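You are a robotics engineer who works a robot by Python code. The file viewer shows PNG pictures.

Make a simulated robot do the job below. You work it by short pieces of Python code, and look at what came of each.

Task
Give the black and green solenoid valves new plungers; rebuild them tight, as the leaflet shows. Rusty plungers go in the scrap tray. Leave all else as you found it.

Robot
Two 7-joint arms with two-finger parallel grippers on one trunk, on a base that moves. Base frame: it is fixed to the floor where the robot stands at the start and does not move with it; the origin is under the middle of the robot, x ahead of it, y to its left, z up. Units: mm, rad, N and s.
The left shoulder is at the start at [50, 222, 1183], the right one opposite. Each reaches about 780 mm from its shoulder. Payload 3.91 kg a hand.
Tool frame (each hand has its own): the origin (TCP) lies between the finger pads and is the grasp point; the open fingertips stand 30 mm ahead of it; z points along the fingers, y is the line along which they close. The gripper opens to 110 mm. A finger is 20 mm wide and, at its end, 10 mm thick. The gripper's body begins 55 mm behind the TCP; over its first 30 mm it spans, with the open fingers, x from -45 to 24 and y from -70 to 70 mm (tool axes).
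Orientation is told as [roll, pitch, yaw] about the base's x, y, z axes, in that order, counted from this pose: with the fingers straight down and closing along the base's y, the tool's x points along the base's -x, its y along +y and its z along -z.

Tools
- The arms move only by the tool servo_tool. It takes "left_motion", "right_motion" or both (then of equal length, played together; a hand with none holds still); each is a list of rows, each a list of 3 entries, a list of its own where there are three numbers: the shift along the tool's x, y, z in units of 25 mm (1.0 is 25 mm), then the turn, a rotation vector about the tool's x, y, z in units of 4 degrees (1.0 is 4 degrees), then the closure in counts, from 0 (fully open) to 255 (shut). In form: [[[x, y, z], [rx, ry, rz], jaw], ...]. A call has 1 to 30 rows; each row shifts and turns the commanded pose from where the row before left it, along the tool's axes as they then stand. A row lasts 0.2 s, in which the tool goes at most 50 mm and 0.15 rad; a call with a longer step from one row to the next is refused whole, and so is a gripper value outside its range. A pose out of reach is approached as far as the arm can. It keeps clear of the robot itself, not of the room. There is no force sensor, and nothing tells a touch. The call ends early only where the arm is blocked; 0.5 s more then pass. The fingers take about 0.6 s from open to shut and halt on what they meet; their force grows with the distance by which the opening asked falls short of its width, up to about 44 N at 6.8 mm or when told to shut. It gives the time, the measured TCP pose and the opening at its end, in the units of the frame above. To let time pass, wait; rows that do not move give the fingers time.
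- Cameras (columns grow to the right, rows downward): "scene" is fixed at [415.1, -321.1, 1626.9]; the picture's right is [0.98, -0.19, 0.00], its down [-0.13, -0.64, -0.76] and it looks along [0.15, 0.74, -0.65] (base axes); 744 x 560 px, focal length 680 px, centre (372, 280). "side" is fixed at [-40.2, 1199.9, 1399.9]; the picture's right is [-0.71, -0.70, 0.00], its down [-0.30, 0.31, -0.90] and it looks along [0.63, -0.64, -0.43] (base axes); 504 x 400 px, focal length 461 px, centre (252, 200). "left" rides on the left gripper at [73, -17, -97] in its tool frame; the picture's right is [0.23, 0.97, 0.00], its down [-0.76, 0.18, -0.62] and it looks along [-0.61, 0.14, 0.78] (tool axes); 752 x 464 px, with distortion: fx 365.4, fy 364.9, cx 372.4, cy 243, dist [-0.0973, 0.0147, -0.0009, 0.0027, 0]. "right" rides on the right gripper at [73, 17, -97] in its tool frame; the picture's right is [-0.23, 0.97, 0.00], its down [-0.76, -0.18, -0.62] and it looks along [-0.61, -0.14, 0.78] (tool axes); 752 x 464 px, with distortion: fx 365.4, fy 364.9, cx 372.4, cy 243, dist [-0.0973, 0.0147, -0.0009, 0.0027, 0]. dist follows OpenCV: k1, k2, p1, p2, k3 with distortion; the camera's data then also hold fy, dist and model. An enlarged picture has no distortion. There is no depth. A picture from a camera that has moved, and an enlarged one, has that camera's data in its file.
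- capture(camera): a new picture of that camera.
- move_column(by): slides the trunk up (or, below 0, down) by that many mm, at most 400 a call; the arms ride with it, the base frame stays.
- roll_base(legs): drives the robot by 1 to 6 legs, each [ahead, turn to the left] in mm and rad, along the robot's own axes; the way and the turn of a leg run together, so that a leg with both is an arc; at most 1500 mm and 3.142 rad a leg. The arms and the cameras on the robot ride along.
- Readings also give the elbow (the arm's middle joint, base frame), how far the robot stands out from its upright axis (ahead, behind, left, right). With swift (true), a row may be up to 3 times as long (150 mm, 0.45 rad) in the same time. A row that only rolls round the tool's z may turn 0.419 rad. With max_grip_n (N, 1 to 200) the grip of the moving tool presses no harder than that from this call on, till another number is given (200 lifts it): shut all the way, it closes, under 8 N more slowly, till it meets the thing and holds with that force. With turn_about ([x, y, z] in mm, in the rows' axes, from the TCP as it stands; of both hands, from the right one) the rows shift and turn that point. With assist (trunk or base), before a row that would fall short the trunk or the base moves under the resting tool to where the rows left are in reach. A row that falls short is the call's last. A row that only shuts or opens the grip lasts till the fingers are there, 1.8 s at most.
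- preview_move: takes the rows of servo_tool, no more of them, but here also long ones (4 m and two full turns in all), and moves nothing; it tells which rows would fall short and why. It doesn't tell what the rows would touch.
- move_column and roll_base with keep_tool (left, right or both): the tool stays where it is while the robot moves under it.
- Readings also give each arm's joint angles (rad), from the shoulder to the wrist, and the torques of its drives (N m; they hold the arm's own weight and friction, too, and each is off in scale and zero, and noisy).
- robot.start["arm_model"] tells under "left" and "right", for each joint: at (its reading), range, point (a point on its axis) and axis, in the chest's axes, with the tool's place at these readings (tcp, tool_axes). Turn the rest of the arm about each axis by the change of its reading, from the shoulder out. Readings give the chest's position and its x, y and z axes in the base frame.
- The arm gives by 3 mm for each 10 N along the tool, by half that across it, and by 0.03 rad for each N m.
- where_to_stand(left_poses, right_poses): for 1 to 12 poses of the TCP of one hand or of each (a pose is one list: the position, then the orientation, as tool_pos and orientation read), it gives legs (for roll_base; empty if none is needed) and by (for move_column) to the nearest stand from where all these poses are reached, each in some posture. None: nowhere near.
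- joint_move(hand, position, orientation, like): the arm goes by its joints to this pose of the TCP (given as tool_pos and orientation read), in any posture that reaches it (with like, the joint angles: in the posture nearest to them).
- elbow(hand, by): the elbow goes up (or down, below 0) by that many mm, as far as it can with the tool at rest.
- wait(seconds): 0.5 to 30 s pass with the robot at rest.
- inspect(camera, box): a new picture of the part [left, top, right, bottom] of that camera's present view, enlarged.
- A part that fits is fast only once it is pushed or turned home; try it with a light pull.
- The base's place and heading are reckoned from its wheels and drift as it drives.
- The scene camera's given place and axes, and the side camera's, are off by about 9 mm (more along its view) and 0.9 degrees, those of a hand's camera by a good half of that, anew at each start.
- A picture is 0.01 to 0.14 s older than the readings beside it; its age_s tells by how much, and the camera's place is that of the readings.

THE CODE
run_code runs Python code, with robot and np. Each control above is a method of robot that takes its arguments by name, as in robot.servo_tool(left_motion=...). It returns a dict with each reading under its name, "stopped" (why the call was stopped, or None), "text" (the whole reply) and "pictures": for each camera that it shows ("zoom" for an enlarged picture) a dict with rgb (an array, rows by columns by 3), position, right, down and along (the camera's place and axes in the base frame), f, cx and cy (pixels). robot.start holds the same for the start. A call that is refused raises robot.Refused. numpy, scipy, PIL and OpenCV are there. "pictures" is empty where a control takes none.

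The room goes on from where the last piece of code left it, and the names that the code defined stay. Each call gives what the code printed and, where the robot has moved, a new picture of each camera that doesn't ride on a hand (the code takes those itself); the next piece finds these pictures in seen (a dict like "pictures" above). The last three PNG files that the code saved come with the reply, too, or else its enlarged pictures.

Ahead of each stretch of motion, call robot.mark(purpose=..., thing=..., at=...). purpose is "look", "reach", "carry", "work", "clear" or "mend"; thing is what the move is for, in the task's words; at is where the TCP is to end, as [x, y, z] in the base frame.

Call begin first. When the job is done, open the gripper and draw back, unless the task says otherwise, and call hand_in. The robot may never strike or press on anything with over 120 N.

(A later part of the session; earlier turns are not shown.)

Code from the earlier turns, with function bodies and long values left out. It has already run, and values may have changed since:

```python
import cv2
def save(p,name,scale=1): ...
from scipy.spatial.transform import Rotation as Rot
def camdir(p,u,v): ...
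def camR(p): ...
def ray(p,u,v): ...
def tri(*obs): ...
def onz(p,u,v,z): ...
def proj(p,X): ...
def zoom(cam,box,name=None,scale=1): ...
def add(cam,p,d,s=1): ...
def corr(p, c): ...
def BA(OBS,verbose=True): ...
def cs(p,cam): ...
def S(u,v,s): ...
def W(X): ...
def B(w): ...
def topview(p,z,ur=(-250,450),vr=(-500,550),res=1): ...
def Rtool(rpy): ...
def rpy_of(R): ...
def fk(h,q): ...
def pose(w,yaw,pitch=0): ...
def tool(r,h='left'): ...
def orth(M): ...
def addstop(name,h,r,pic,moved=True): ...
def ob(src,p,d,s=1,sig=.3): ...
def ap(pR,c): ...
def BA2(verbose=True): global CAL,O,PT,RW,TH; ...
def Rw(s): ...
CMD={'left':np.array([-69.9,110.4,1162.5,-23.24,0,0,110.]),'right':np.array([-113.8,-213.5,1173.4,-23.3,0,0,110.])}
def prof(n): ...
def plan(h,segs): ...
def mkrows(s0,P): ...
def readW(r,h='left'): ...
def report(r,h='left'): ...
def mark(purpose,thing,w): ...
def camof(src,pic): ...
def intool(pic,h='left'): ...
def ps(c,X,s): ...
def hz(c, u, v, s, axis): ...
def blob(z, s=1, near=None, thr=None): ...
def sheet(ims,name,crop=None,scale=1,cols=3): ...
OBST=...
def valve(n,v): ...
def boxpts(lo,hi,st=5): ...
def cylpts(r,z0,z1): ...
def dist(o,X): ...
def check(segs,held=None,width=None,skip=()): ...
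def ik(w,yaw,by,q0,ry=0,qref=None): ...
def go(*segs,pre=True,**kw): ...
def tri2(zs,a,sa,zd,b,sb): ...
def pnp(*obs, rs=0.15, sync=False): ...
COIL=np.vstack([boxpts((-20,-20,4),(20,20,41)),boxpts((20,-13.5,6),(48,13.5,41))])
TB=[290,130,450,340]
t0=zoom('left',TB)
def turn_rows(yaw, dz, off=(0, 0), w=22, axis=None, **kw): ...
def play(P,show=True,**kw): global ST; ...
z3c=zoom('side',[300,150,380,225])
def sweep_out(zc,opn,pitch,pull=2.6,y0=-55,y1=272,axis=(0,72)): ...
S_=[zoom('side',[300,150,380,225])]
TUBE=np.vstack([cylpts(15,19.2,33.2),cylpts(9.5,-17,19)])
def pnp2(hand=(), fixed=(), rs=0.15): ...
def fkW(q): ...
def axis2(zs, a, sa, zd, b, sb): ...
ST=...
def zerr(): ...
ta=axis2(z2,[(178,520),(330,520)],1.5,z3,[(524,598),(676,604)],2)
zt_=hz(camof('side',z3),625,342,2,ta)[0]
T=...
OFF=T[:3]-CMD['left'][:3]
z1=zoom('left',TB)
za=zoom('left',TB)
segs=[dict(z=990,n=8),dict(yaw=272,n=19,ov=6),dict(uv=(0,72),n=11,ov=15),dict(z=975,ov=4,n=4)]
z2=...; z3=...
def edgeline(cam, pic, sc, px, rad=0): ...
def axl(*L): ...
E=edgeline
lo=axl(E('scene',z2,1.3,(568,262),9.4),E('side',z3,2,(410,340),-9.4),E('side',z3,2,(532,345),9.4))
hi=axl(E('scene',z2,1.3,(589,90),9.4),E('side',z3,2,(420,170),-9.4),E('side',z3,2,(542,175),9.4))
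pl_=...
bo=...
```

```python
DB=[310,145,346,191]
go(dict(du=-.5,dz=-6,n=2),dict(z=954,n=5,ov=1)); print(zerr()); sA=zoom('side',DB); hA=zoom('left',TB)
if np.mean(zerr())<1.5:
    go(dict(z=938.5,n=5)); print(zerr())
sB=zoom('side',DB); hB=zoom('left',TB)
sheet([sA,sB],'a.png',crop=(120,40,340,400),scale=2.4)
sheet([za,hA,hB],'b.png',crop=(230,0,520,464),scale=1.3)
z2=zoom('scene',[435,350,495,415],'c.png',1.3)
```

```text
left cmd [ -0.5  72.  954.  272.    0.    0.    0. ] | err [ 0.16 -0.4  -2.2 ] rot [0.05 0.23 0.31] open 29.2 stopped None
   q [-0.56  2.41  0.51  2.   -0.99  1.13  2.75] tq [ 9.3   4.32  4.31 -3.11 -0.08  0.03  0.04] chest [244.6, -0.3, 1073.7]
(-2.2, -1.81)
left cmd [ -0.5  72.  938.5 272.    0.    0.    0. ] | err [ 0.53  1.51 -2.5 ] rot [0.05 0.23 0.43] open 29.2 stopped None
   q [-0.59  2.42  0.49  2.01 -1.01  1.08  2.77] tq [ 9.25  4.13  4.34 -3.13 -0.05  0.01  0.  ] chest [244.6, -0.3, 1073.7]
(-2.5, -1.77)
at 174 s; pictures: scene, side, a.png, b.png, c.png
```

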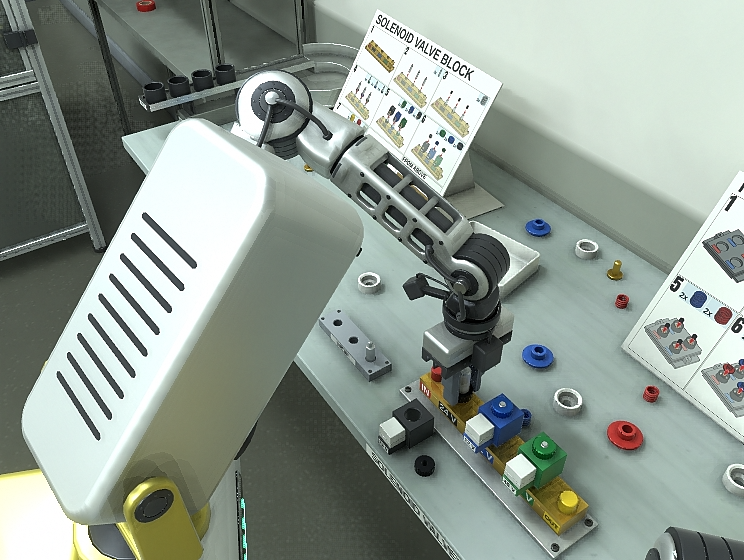

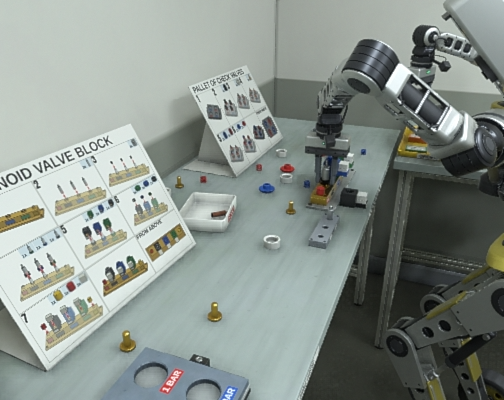

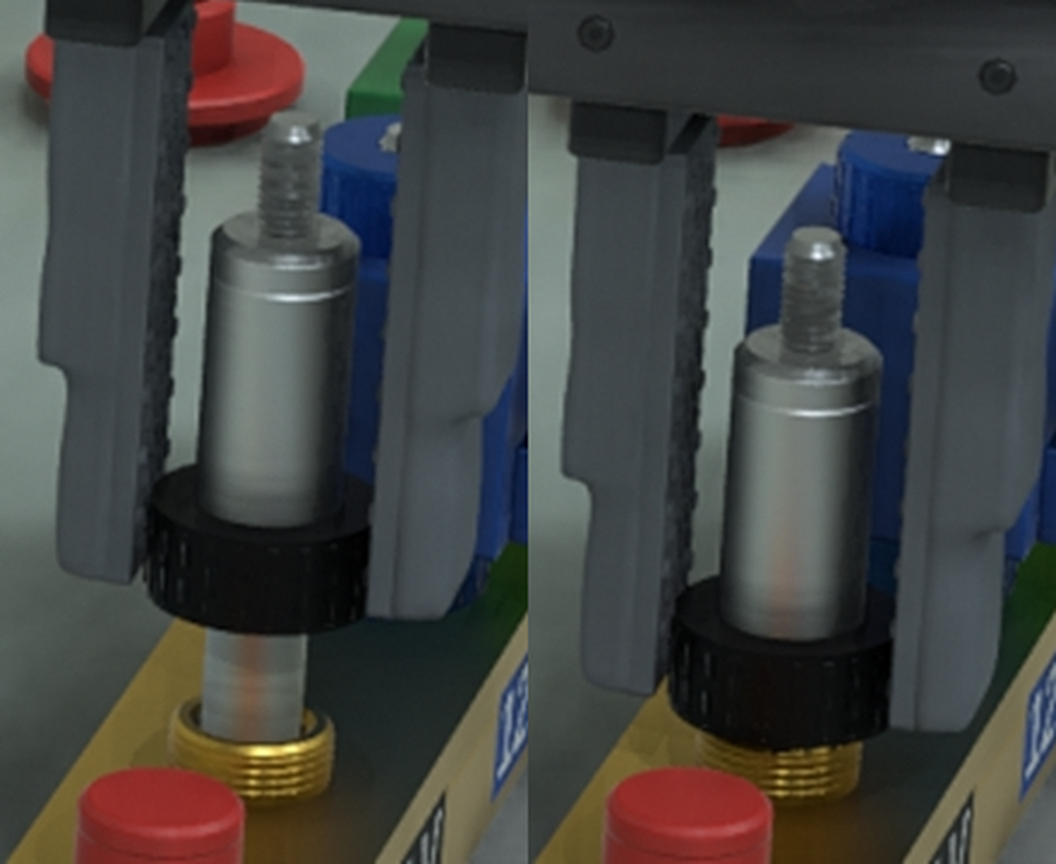

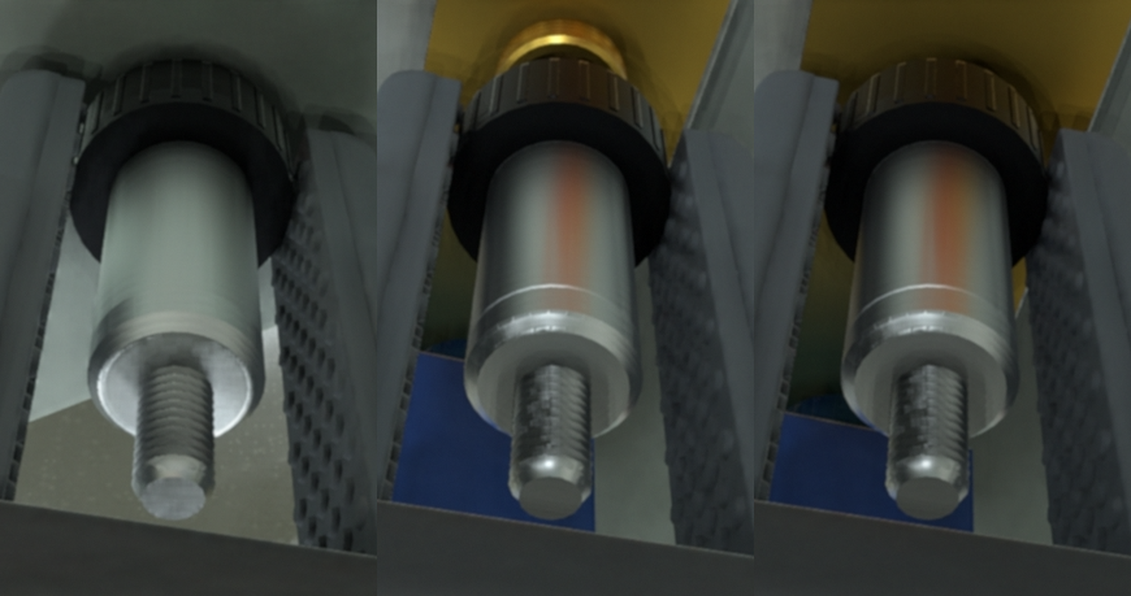

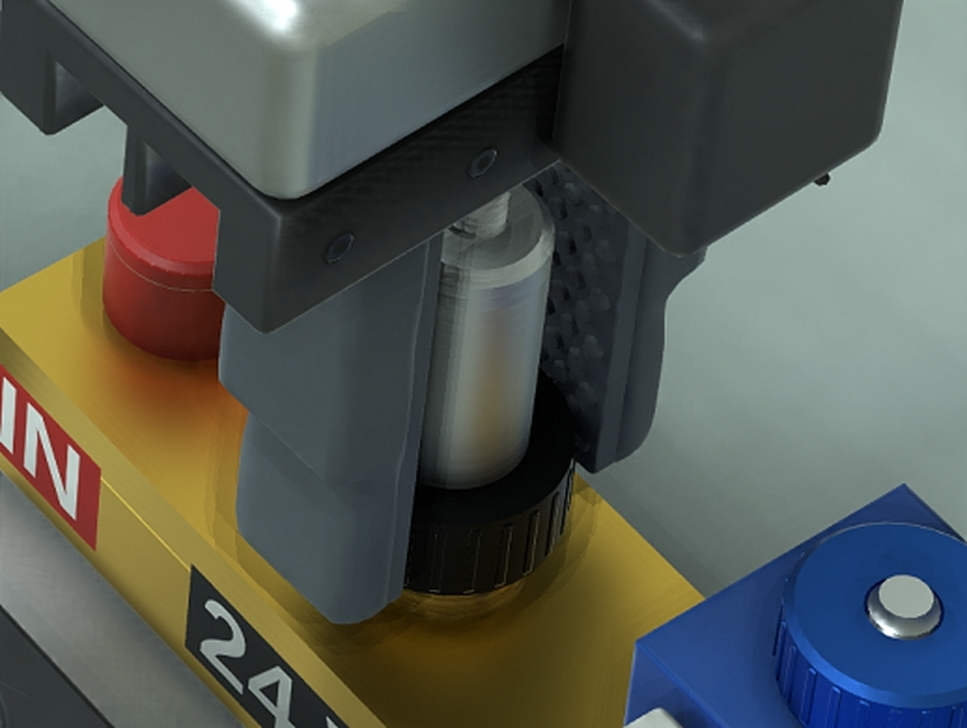

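```python
def groove(pic,v0,zguess):
    c=camof('side',pic); dv=c['position'][:2]-np.array([0,v0]); dv/=np.linalg.norm(dv); ax=np.array([0,v0])+9.4*dv; t=np.array([-dv[1],dv[0]])
    g=pic['rgb'].astype('f4').mean(2); zs=np.arange(zguess-2.5,zguess+2.5,.05); pr=[]
    for z in zs:
        P=np.array([proj(c,[*(ax+t*k-dv*(9.4-np.sqrt(9.4**2-k*k))),z]) for k in np.linspace(-4,3,15)],'f4')
        pr.append(cv2.remap(g,P[None,:,0].copy(),P[None,:,1].copy(),cv2.INTER_CUBIC).mean())
    pr=np.array(pr); i=pr.argmax(); w=np.clip(pr-(pr.max()+np.median(pr))/2,0,None)*(np.abs(zs-zs[i])<.8); return round(float((w*zs).sum()/w.sum()),2)
g0=hz(camof('side',z3c),120+265/4.5,50+322/4.5,1,(-1.9,81.2))[0]; print('seated groove',g0, groove(z3c,72,g0+1.3),groove(S_[0],72,g0+4),groove(sB,72,g0+10))
mark('work','tube of the black solenoid valve',(0,72,928))
go(dict(z=931.3,n=4)); print(zerr())
sA=zoom('side',DB); print('rise',groove(sA,72,g0+5)-g0); sheet([sB,sA],'a.png',crop=(120,40,340,400),scale=2.4)
```

```text
seated groove 939.1682566277993 940.49 943.26 948.93
left cmd [ -0.5  72.  931.3 272.    0.    0.    0. ] | err [1.52 0.   0.3 ] rot [-0.07  0.23  0.43] open 29.2 stopped None
   q [-0.6   2.42  0.48  2.01 -1.02  1.06  2.77] tq [ 7.96  4.24  3.83 -2.63  0.   -0.04  0.02] chest [244.4, -0.4, 1073.8]
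(0.3, 0.02)
rise 4.461743372200658
at 175 s; pictures: scene, side, a.png
```

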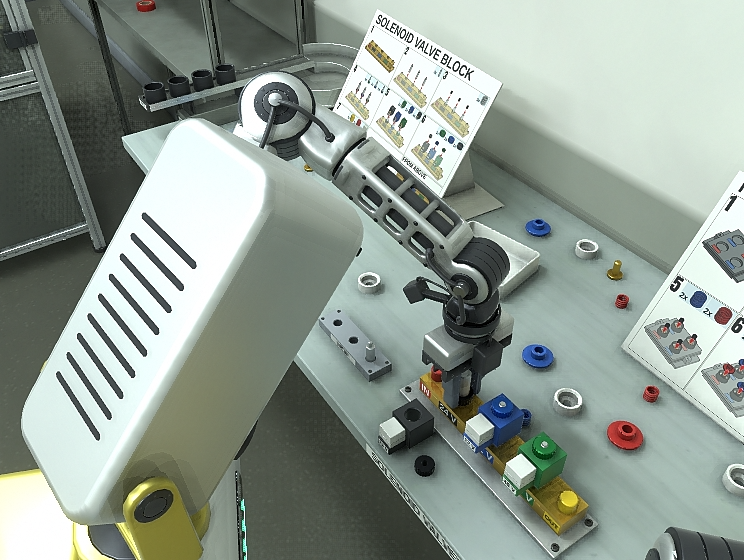

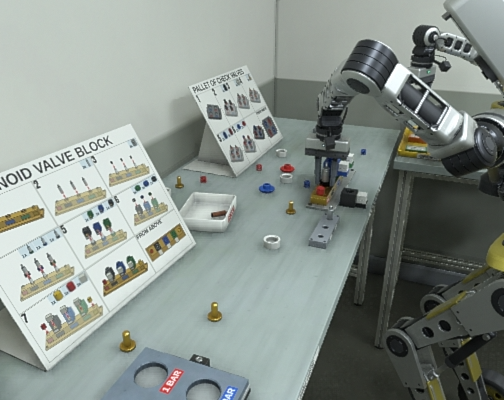

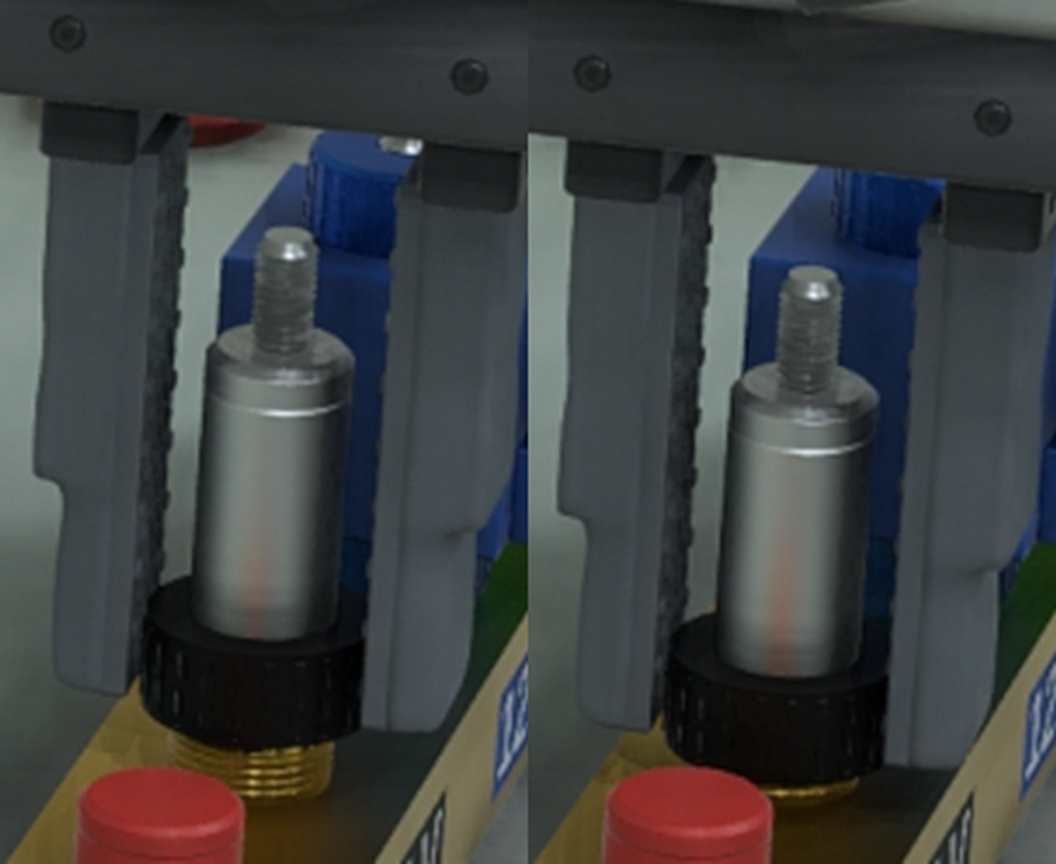

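```python
go(dict(yaw=-52,dz=-1.35,w=22),dict(uv=(-.3,71.9),n=4,ov=99)); print(zerr())
sA=zoom('side',DB); print('rise',groove(sA,72,g0+3.5)-g0); hA=zoom('left',TB)
sheet([sA],'a.png',crop=(120,40,340,400),scale=2.4); sheet([hB,hA],'b.png',crop=(230,0,520,464),scale=1.3)
```

```text
left cmd [ -0.3   71.9  929.95 -52.     0.     0.     0.  ] | err [ 1.12 -0.36 -1.05] rot [-0.12  0.06 -0.11] open 29.2 stopped None
   q [-0.87  2.19  0.87  2.01 -1.25  1.32 -2.76] tq [ 8.4   3.09  4.45 -2.31 -0.44  0.32 -0.02] chest [244.5, 0.6, 1074.1]
(-1.05, -1.27)
rise 3.05174337220069
at 179 s; pictures: scene, side, a.png, b.png
```

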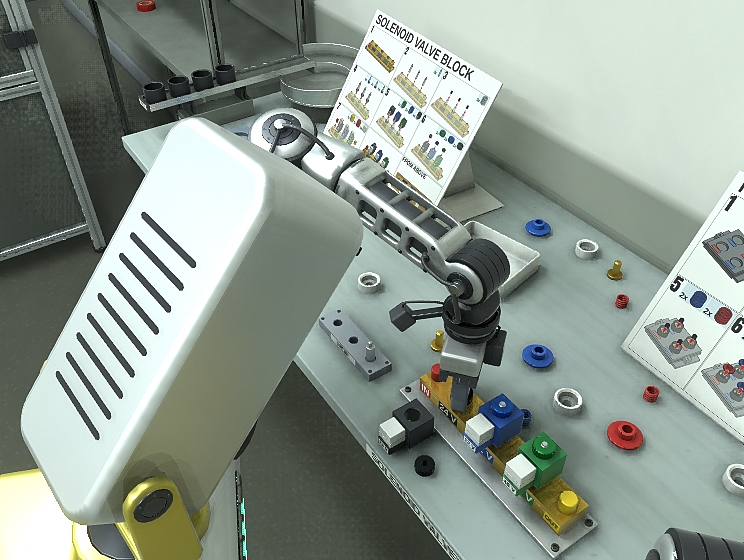

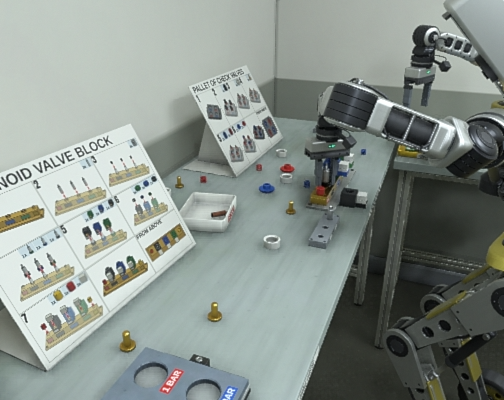

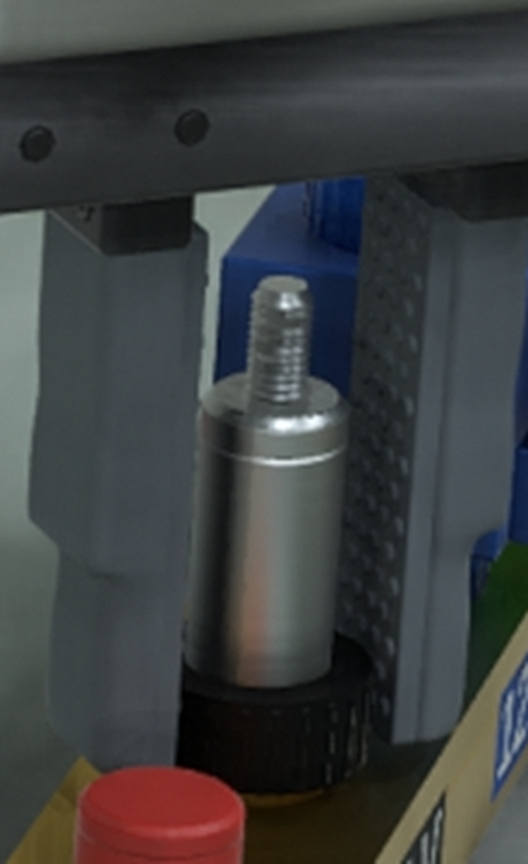

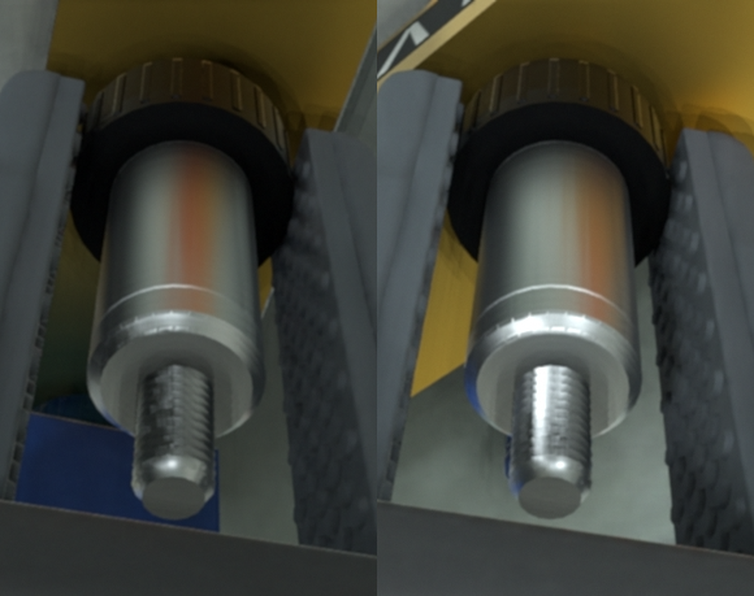

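```python
def sweep_in(zc,opn,pitch,y0=272,y1=-52,press=.6,axis=None):
    segs=[dict(op=opn,z=zc,n=2),dict(yaw=y0,w=23)]
    if axis is not None: segs.append(dict(uv=axis,n=5,ov=5))
    go(*segs,dict(op=0,n=1),show=False)
    go(dict(yaw=y1,dz=pitch*(y1-y0)/360-press,w=23))
rise=3.05
for k in range(2):
    sweep_in(928.3+rise,39,1.5)
    sA=zoom('side',DB); rise=groove(sA,72,g0+rise-1.3)-g0; print('rise',rise)
hA=zoom('left',TB); sheet([sA],'a.png',crop=(120,40,340,400),scale=2); sheet([hB,hA],'b.png',crop=(230,0,520,464),scale=1.3)
```

```text
left cmd [ -0.3  71.9 929.4 -52.    0.    0.    0. ] | err [-0.54 -0.19 -2.3 ] rot [-0.14 -0.11  0.18] open 29.1 stopped None
   q [-0.89  2.19  0.9   2.02 -1.27  1.33 -2.75] tq [ 9.43  3.96  5.68 -2.6  -0.35 -0.25 -0.02] chest [245.3, -0.5, 1073.5]
rise 1.7017433722006672
left cmd [ -0.3   71.9  928.05 -52.     0.     0.     0.  ] | err [-0.   -0.96  0.25] rot [-0.14 -0.19  0.24] open 28.5 stopped None
   q [-0.88  2.19  0.87  2.02 -1.26  1.32 -2.75] tq [ 8.29  3.74  4.7  -1.83 -0.07  0.07 -0.05] chest [243.4, -0.8, 1072.9]
rise 0.33174337220066263
at 197 s; pictures: scene, side, a.png, b.png
```

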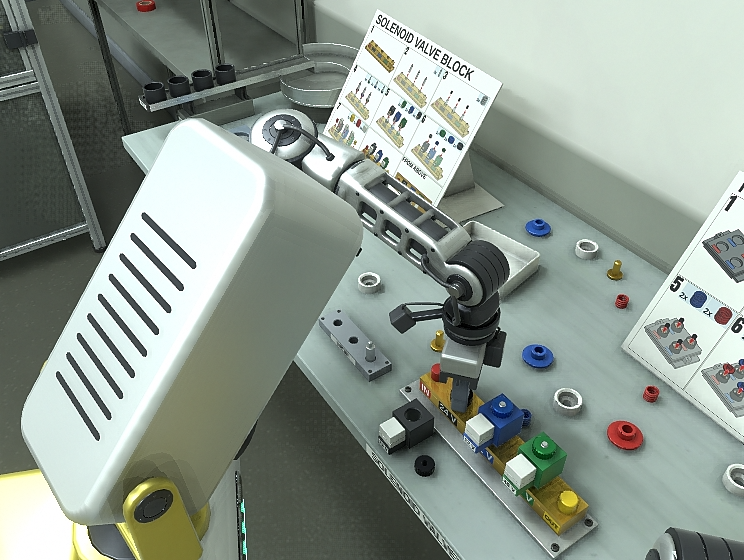

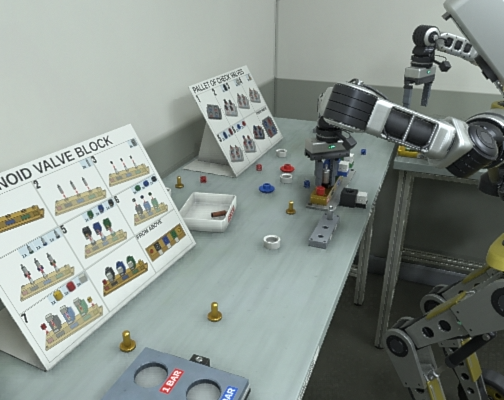

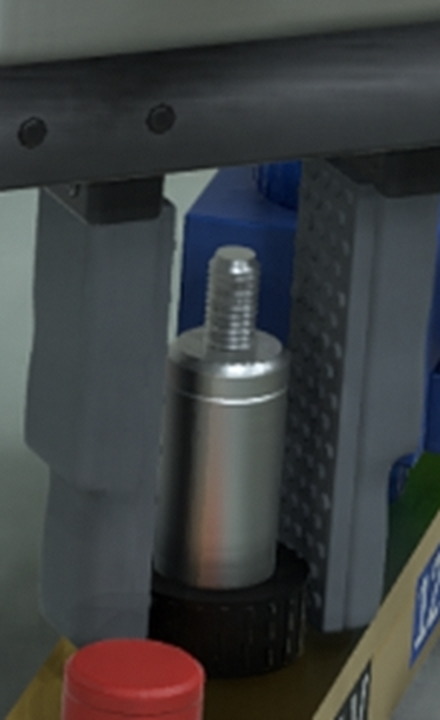

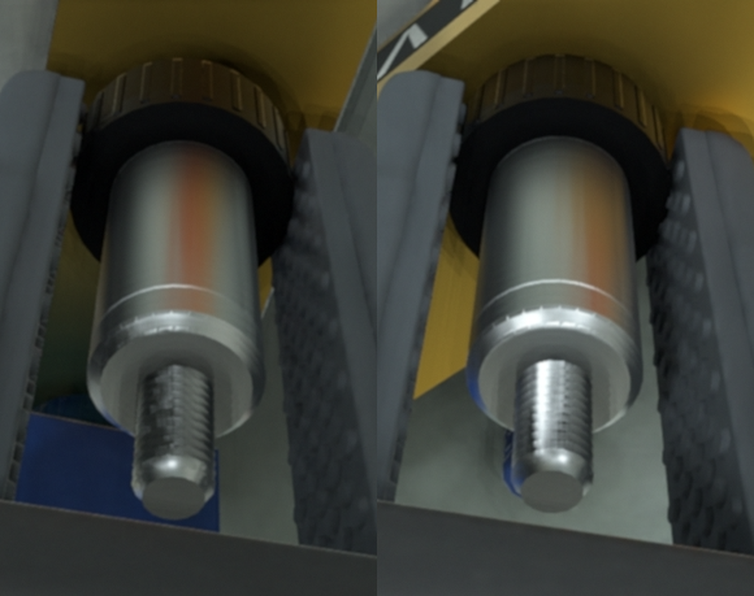

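```python
go(dict(op=39,z=928.5,n=2),dict(yaw=130,w=23),dict(op=0,n=1),show=False)
H_=[zoom('left',TB)]
def tq():
    _,R=readW(ST); e=np.degrees(Rot.from_matrix(R@Rw(CMD['left']).T).as_rotvec())
    print('yaw',round(CMD['left'][3],1),'tq7',ST['left_joint torques'][6],'lag',round(e[2],2),'open',ST['left_opening'],'z',zerr(),'tq56',ST['left_joint torques'][4:6]); return ST['left_joint torques'][6]
tq()
go(dict(dyaw=-70,dz=-.5,w=18),show=False); tq(); H_.append(zoom('left',TB))
for k in range(6):
    go(dict(dyaw=-10,n=1),show=False); t=tq(); H_.append(zoom('left',TB))
    if t<-.35: break
sheet(H_,'a.png',crop=(260,30,480,160),scale=1.8,cols=3)
```

```text
yaw 130.0 tq7 0.0 lag 0.32 open 28.7 z (-1.4, -0.63) tq56 [-0.02, 0.0]
yaw 60.0 tq7 -0.04 lag 0.19 open 28.6 z (-1.2, -1.22) tq56 [-0.43, -0.28]
yaw 50.0 tq7 -0.01 lag -0.01 open 28.6 z (-1.2, -0.69) tq56 [-0.88, 0.08]
yaw 40.0 tq7 -0.13 lag 0.31 open 28.5 z (-1.2, -1.36) tq56 [-0.72, 0.07]
yaw 30.0 tq7 -0.26 lag 0.46 open 28.5 z (-1.2, -1.07) tq56 [-0.38, -0.29]
yaw 20.0 tq7 -0.36 lag 0.77 open 28.5 z (-1.3, -0.96) tq56 [-0.57, -0.18]
at 205 s; pictures: scene, side, a.png
```

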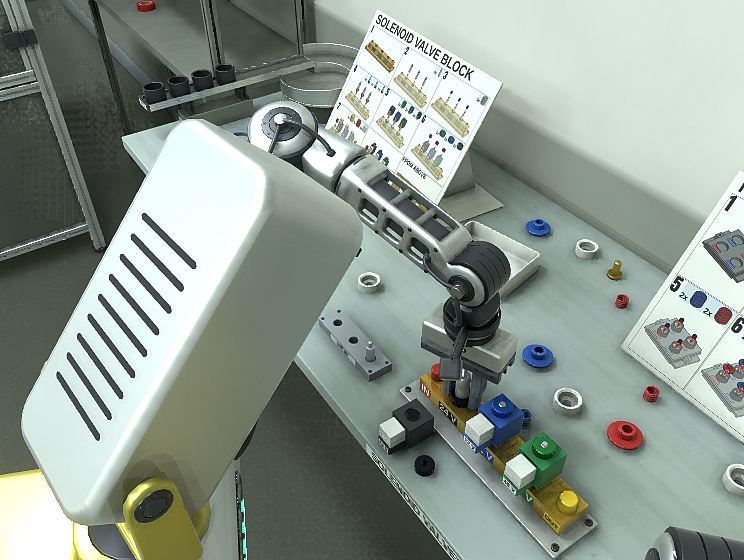

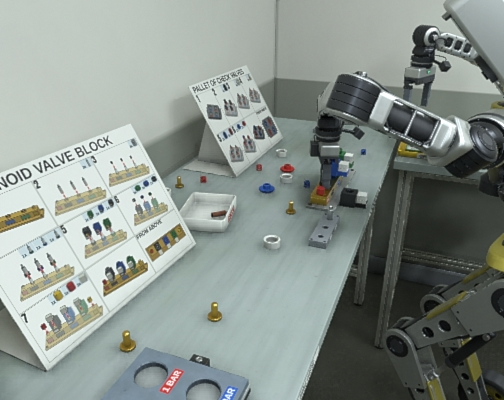

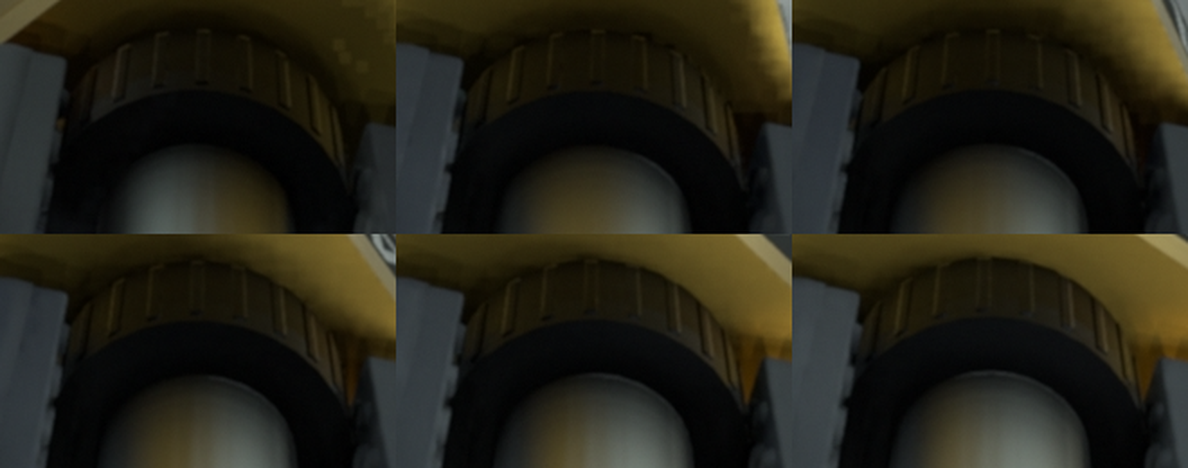

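```python
H_=H_[-1:]
for k in range(3):
    go(dict(dyaw=-8,n=1),show=False); t=tq(); H_.append(zoom('left',TB))
    if t<-.6: break
sheet(H_,'a.png',crop=(260,30,480,160),scale=2.4,cols=2)
sA=zoom('side',DB); print('rise',groove(sA,72,g0)-g0); sheet([sA],'b.png',crop=(120,40,340,400),scale=2)
```

```text
yaw 12.0 tq7 -0.68 lag 1.38 open 28.5 z (-0.3, -0.63) tq56 [-0.05, -0.03]
rise -2.278256627799351
at 205 s; pictures: scene, side, a.png, b.png
```

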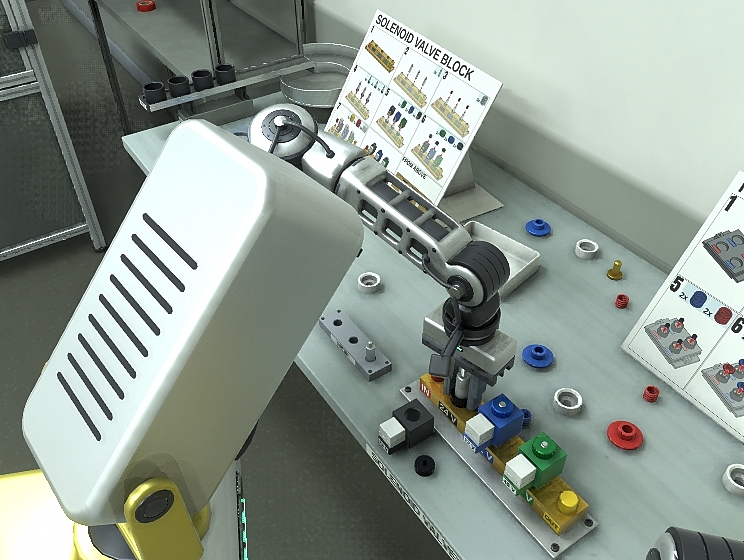

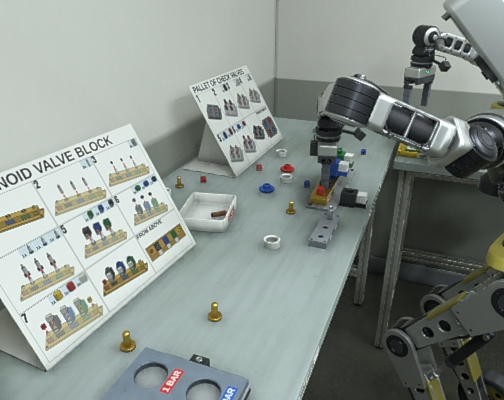

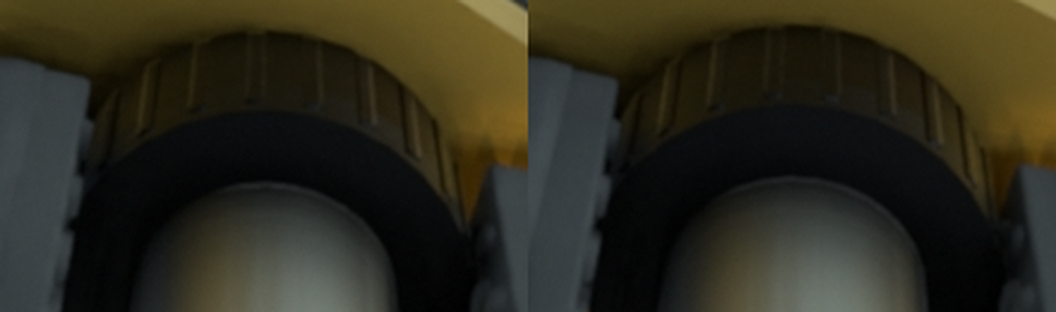

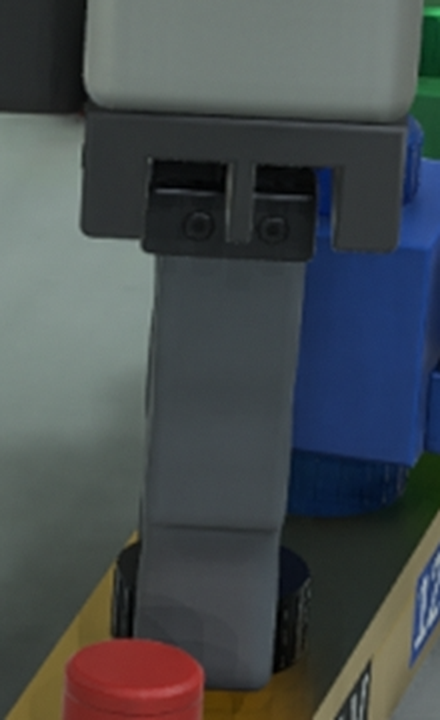

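```python
mark('clear','tube of the black solenoid valve',(0,72,1000))
go(dict(op=42,n=1),show=False)
OBST.pop('kplunger'); OBST['ktube']=('c',(0,72),9.5,945); OBST['kcollar']=('c',(0,72),15,908.5); OBST['knut']=('c',(0,72),4,960)
mark('reach','coil of the black solenoid valve',(-70.6,86.7,903))
segs=[dict(z=1003,n=7),dict(uv=(-70.6,86.7),yaw=0,op=54,n=6,ov=2),dict(z=940,ov=2,n=6)]
if check(segs)>2:
    go(*segs)
    z1=zoom('left',[240,30,500,270],'a.png',1.4)
    z2=zoom('scene',[365,365,475,475],'b.png',1.4)
    z3=zoom('side',[310,150,380,220],'c.png',2)
    print('tube rise',groove(z3,72,g0)-g0)
```

```text
rows 15 max step 21.7 3.6 near: {('fing', 'block'): 4.4, ('fing', 'red'): 7.5, ('fing', 'kboss'): 10.0, ('fing', 'ktube'): 11.5, ('fing', 'kcollar'): 6.0}
left cmd [-70.6  86.7 940.    0.    0.    0.   54. ] | err [ 0.43 -1.38 -1.1 ] rot [0.29 0.23 0.26] open 53.2 stopped None
   q [-0.7   2.12  0.81  2.29 -1.23  1.33 -1.68] tq [ 7.1   3.68  4.17 -1.81 -0.11 -0.06  0.04] chest [243.5, -1.8, 1072.8]
tube rise 0.011743372200612612
at 209 s; pictures: scene, side, a.png, b.png, c.png
```

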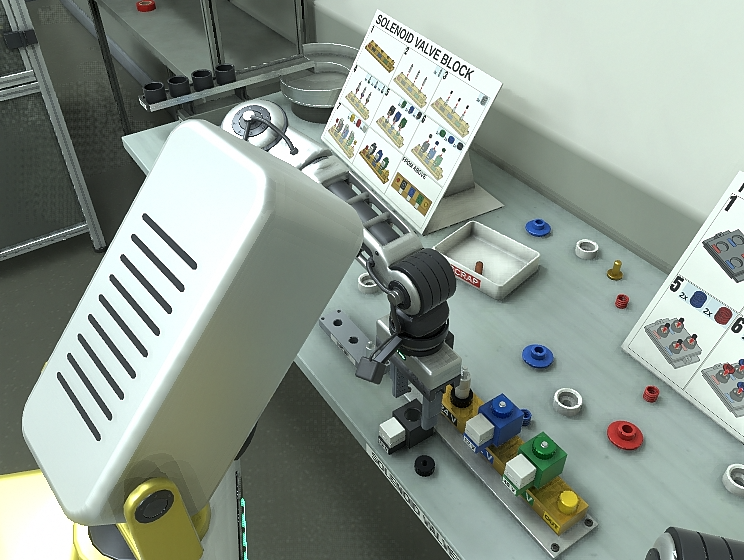

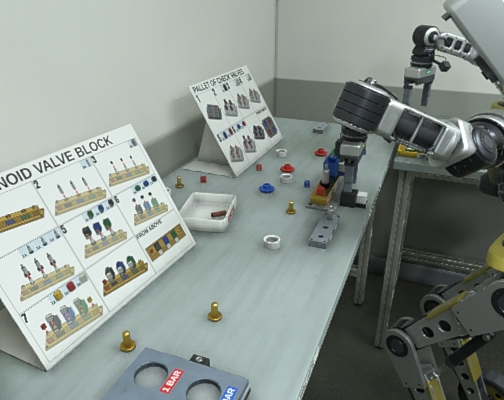

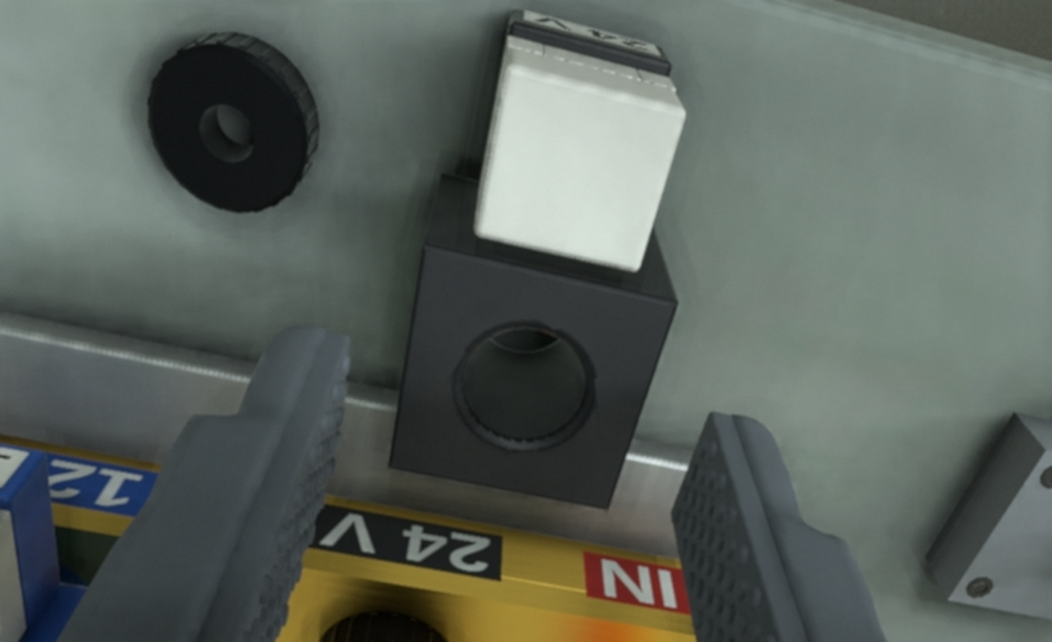

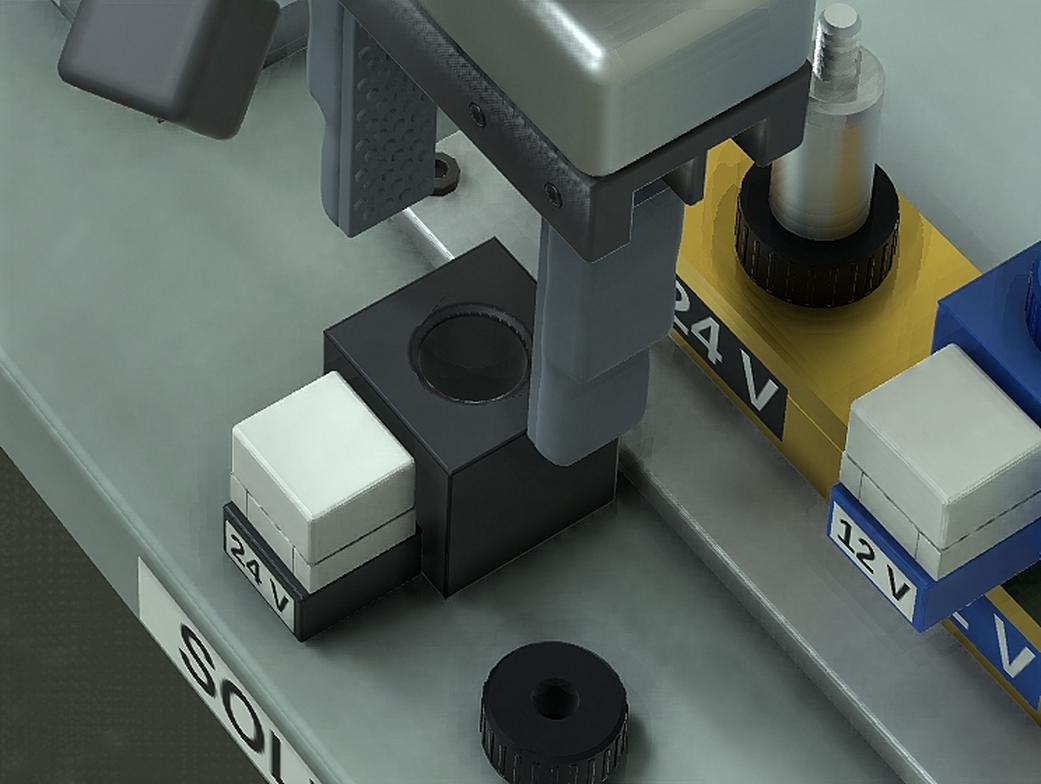

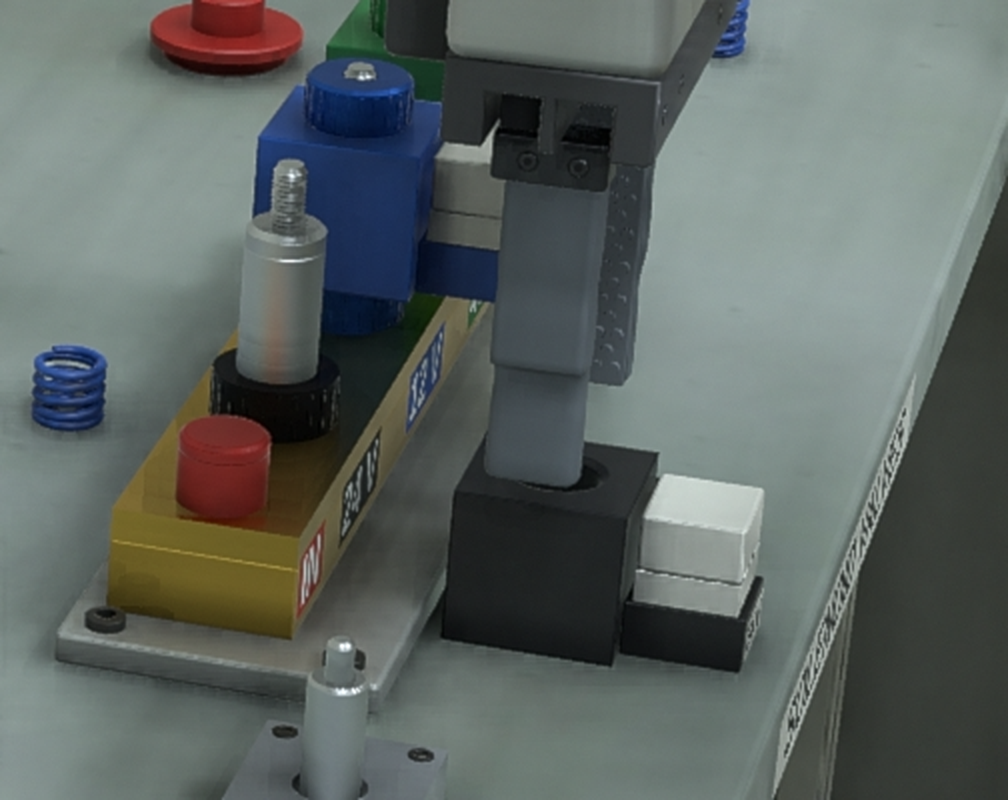

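```python
A=tri2(z2,(449,475),1.4,z3,(658,452),2); Bc=tri2(z2,(496,237),1.4,z3,(455,490),2)
cc=(A+Bc)/2; print(cc,np.degrees(np.arctan2(*(Bc-A)[1::-1]))-45)
T=pnp2([(z1,1.4,{tuple(A):(424,246),tuple(Bc):(607,508),(-92.3,30.3,873.4):(226,133),'r2':(979,588)})],[('scene',z2,1.4,{(1,1):(349,237),(-1,1):(434,188)})])
OFF=T[:3]-CMD['left'][:3]
go(dict(uv=cc[:2]-OFF[:2],n=3),dict(z=902.5-OFF[2],op=48,n=6,ov=2))
CB=[240,60,500,300]
z1=zoom('left',CB,'a.png',1.2)
```

```text
tri [-90.42  66.07 898.32] [0.2 0.2]
tri [-50.72 105.31 898.58] [0.07 0.07]
[-70.57  85.69 898.45] -0.329660178434942
true [-69.94  85.24 941.42   0.21   0.24   0.24] off [ 0.66 -1.46  1.42  0.21  0.24  0.24] res [0.3  0.13 0.16 0.08 0.25 0.34]
left cmd [-71.23  87.15 901.08   0.     0.     0.    48.  ] | err [ 0.12 -1.   -0.98] rot [0.17 0.11 0.26] open 48.1 stopped None
   q [-0.81  2.12  0.78  2.31 -1.36  1.25 -1.64] tq [ 8.31  3.53  4.54 -1.2   0.    0.05  0.03] chest [245.2, -0.9, 1072.3]
at 211 s; pictures: scene, side, a.png
```

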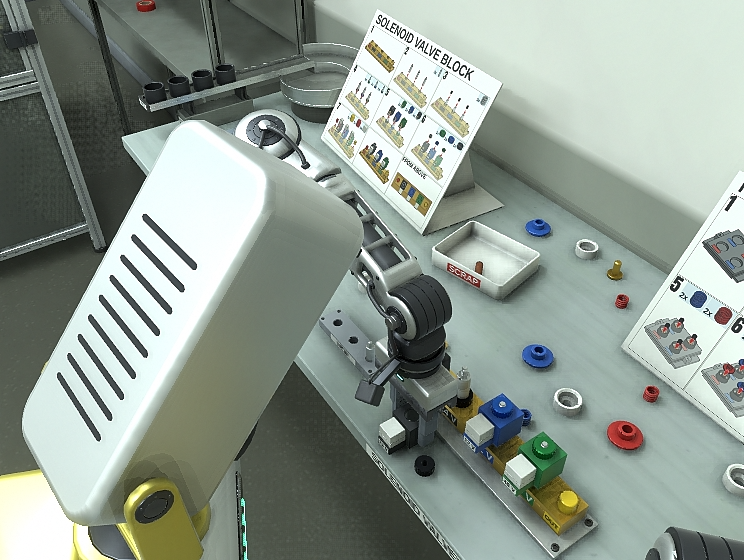

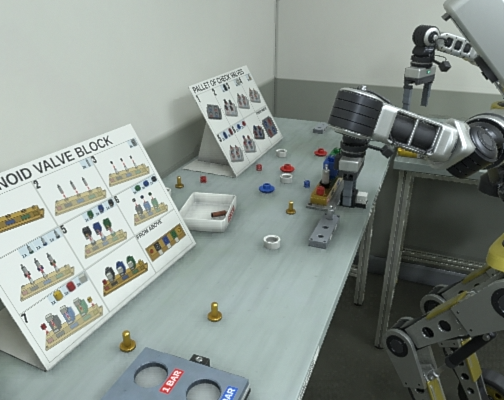

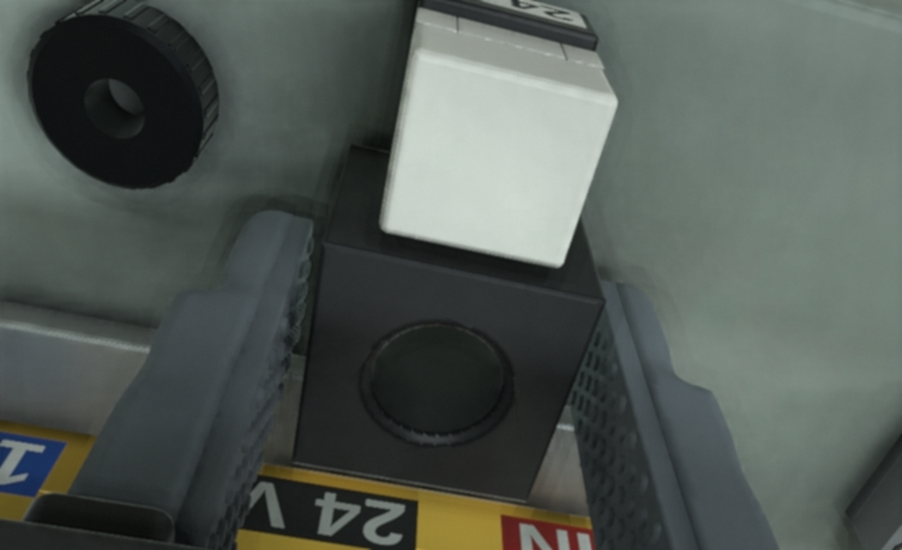

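```python
go(dict(op=0,n=1))
mark('carry','coil of the black solenoid valve',(0,72,950))
for n in('pcoil','pplug'): OBST.pop(n)
segs=[dict(z=1010,n=8),dict(uv=(-.3,72.5),n=6,ov=1),dict(z=1006,n=2)]
check(segs,held=COIL,width=40)
go(*segs)
go(dict(z=989,n=4))
z1=zoom('left',CB,'a.png',1.4)
z2=zoom('scene',[415,335,505,425],'b.png',1.4)
z3=zoom('side',[305,140,355,195],'c.png',2)
```

```text
left cmd [-71.23  87.15 901.08   0.     0.     0.     0.  ] | err [ 0.2  -0.81 -0.88] rot [0.17 0.23 0.26] open 39.6 stopped None
   q [-0.81  2.12  0.78  2.31 -1.36  1.25 -1.64] tq [ 7.91  3.37  4.51 -1.15 -0.03 -0.02  0.04] chest [245.2, -0.8, 1072.3]
rows 15 max step 21.9 0.0 near: {('held', 'plate'): 7.2, ('held', 'knut'): 5.0}
left cmd [  -0.3   72.5 1006.     0.     0.     0.     0. ] | err [ 1.28 -0.59 -1.5 ] rot [ 0.   -0.17  0.15] open 39.6 stopped None
   q [-0.7   2.23  0.9   1.93 -1.09  1.48 -1.91] tq [ 9.56  3.63  5.26 -2.69 -0.02  0.01  0.04] chest [245.3, -0.8, 1071.9]
left cmd [ -0.3  72.5 989.    0.    0.    0.    0. ] | err [ 1.12 -0.2  -0.4 ] rot [ 0.   -0.17  0.15] open 39.6 stopped None
   q [-0.72  2.22  0.88  1.96 -1.11  1.44 -1.9 ] tq [ 9.35  3.99  5.28 -2.74 -0.09 -0.06  0.02] chest [245.2, -0.8, 1071.9]
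at 217 s; pictures: scene, side, a.png, b.png, c.png
```

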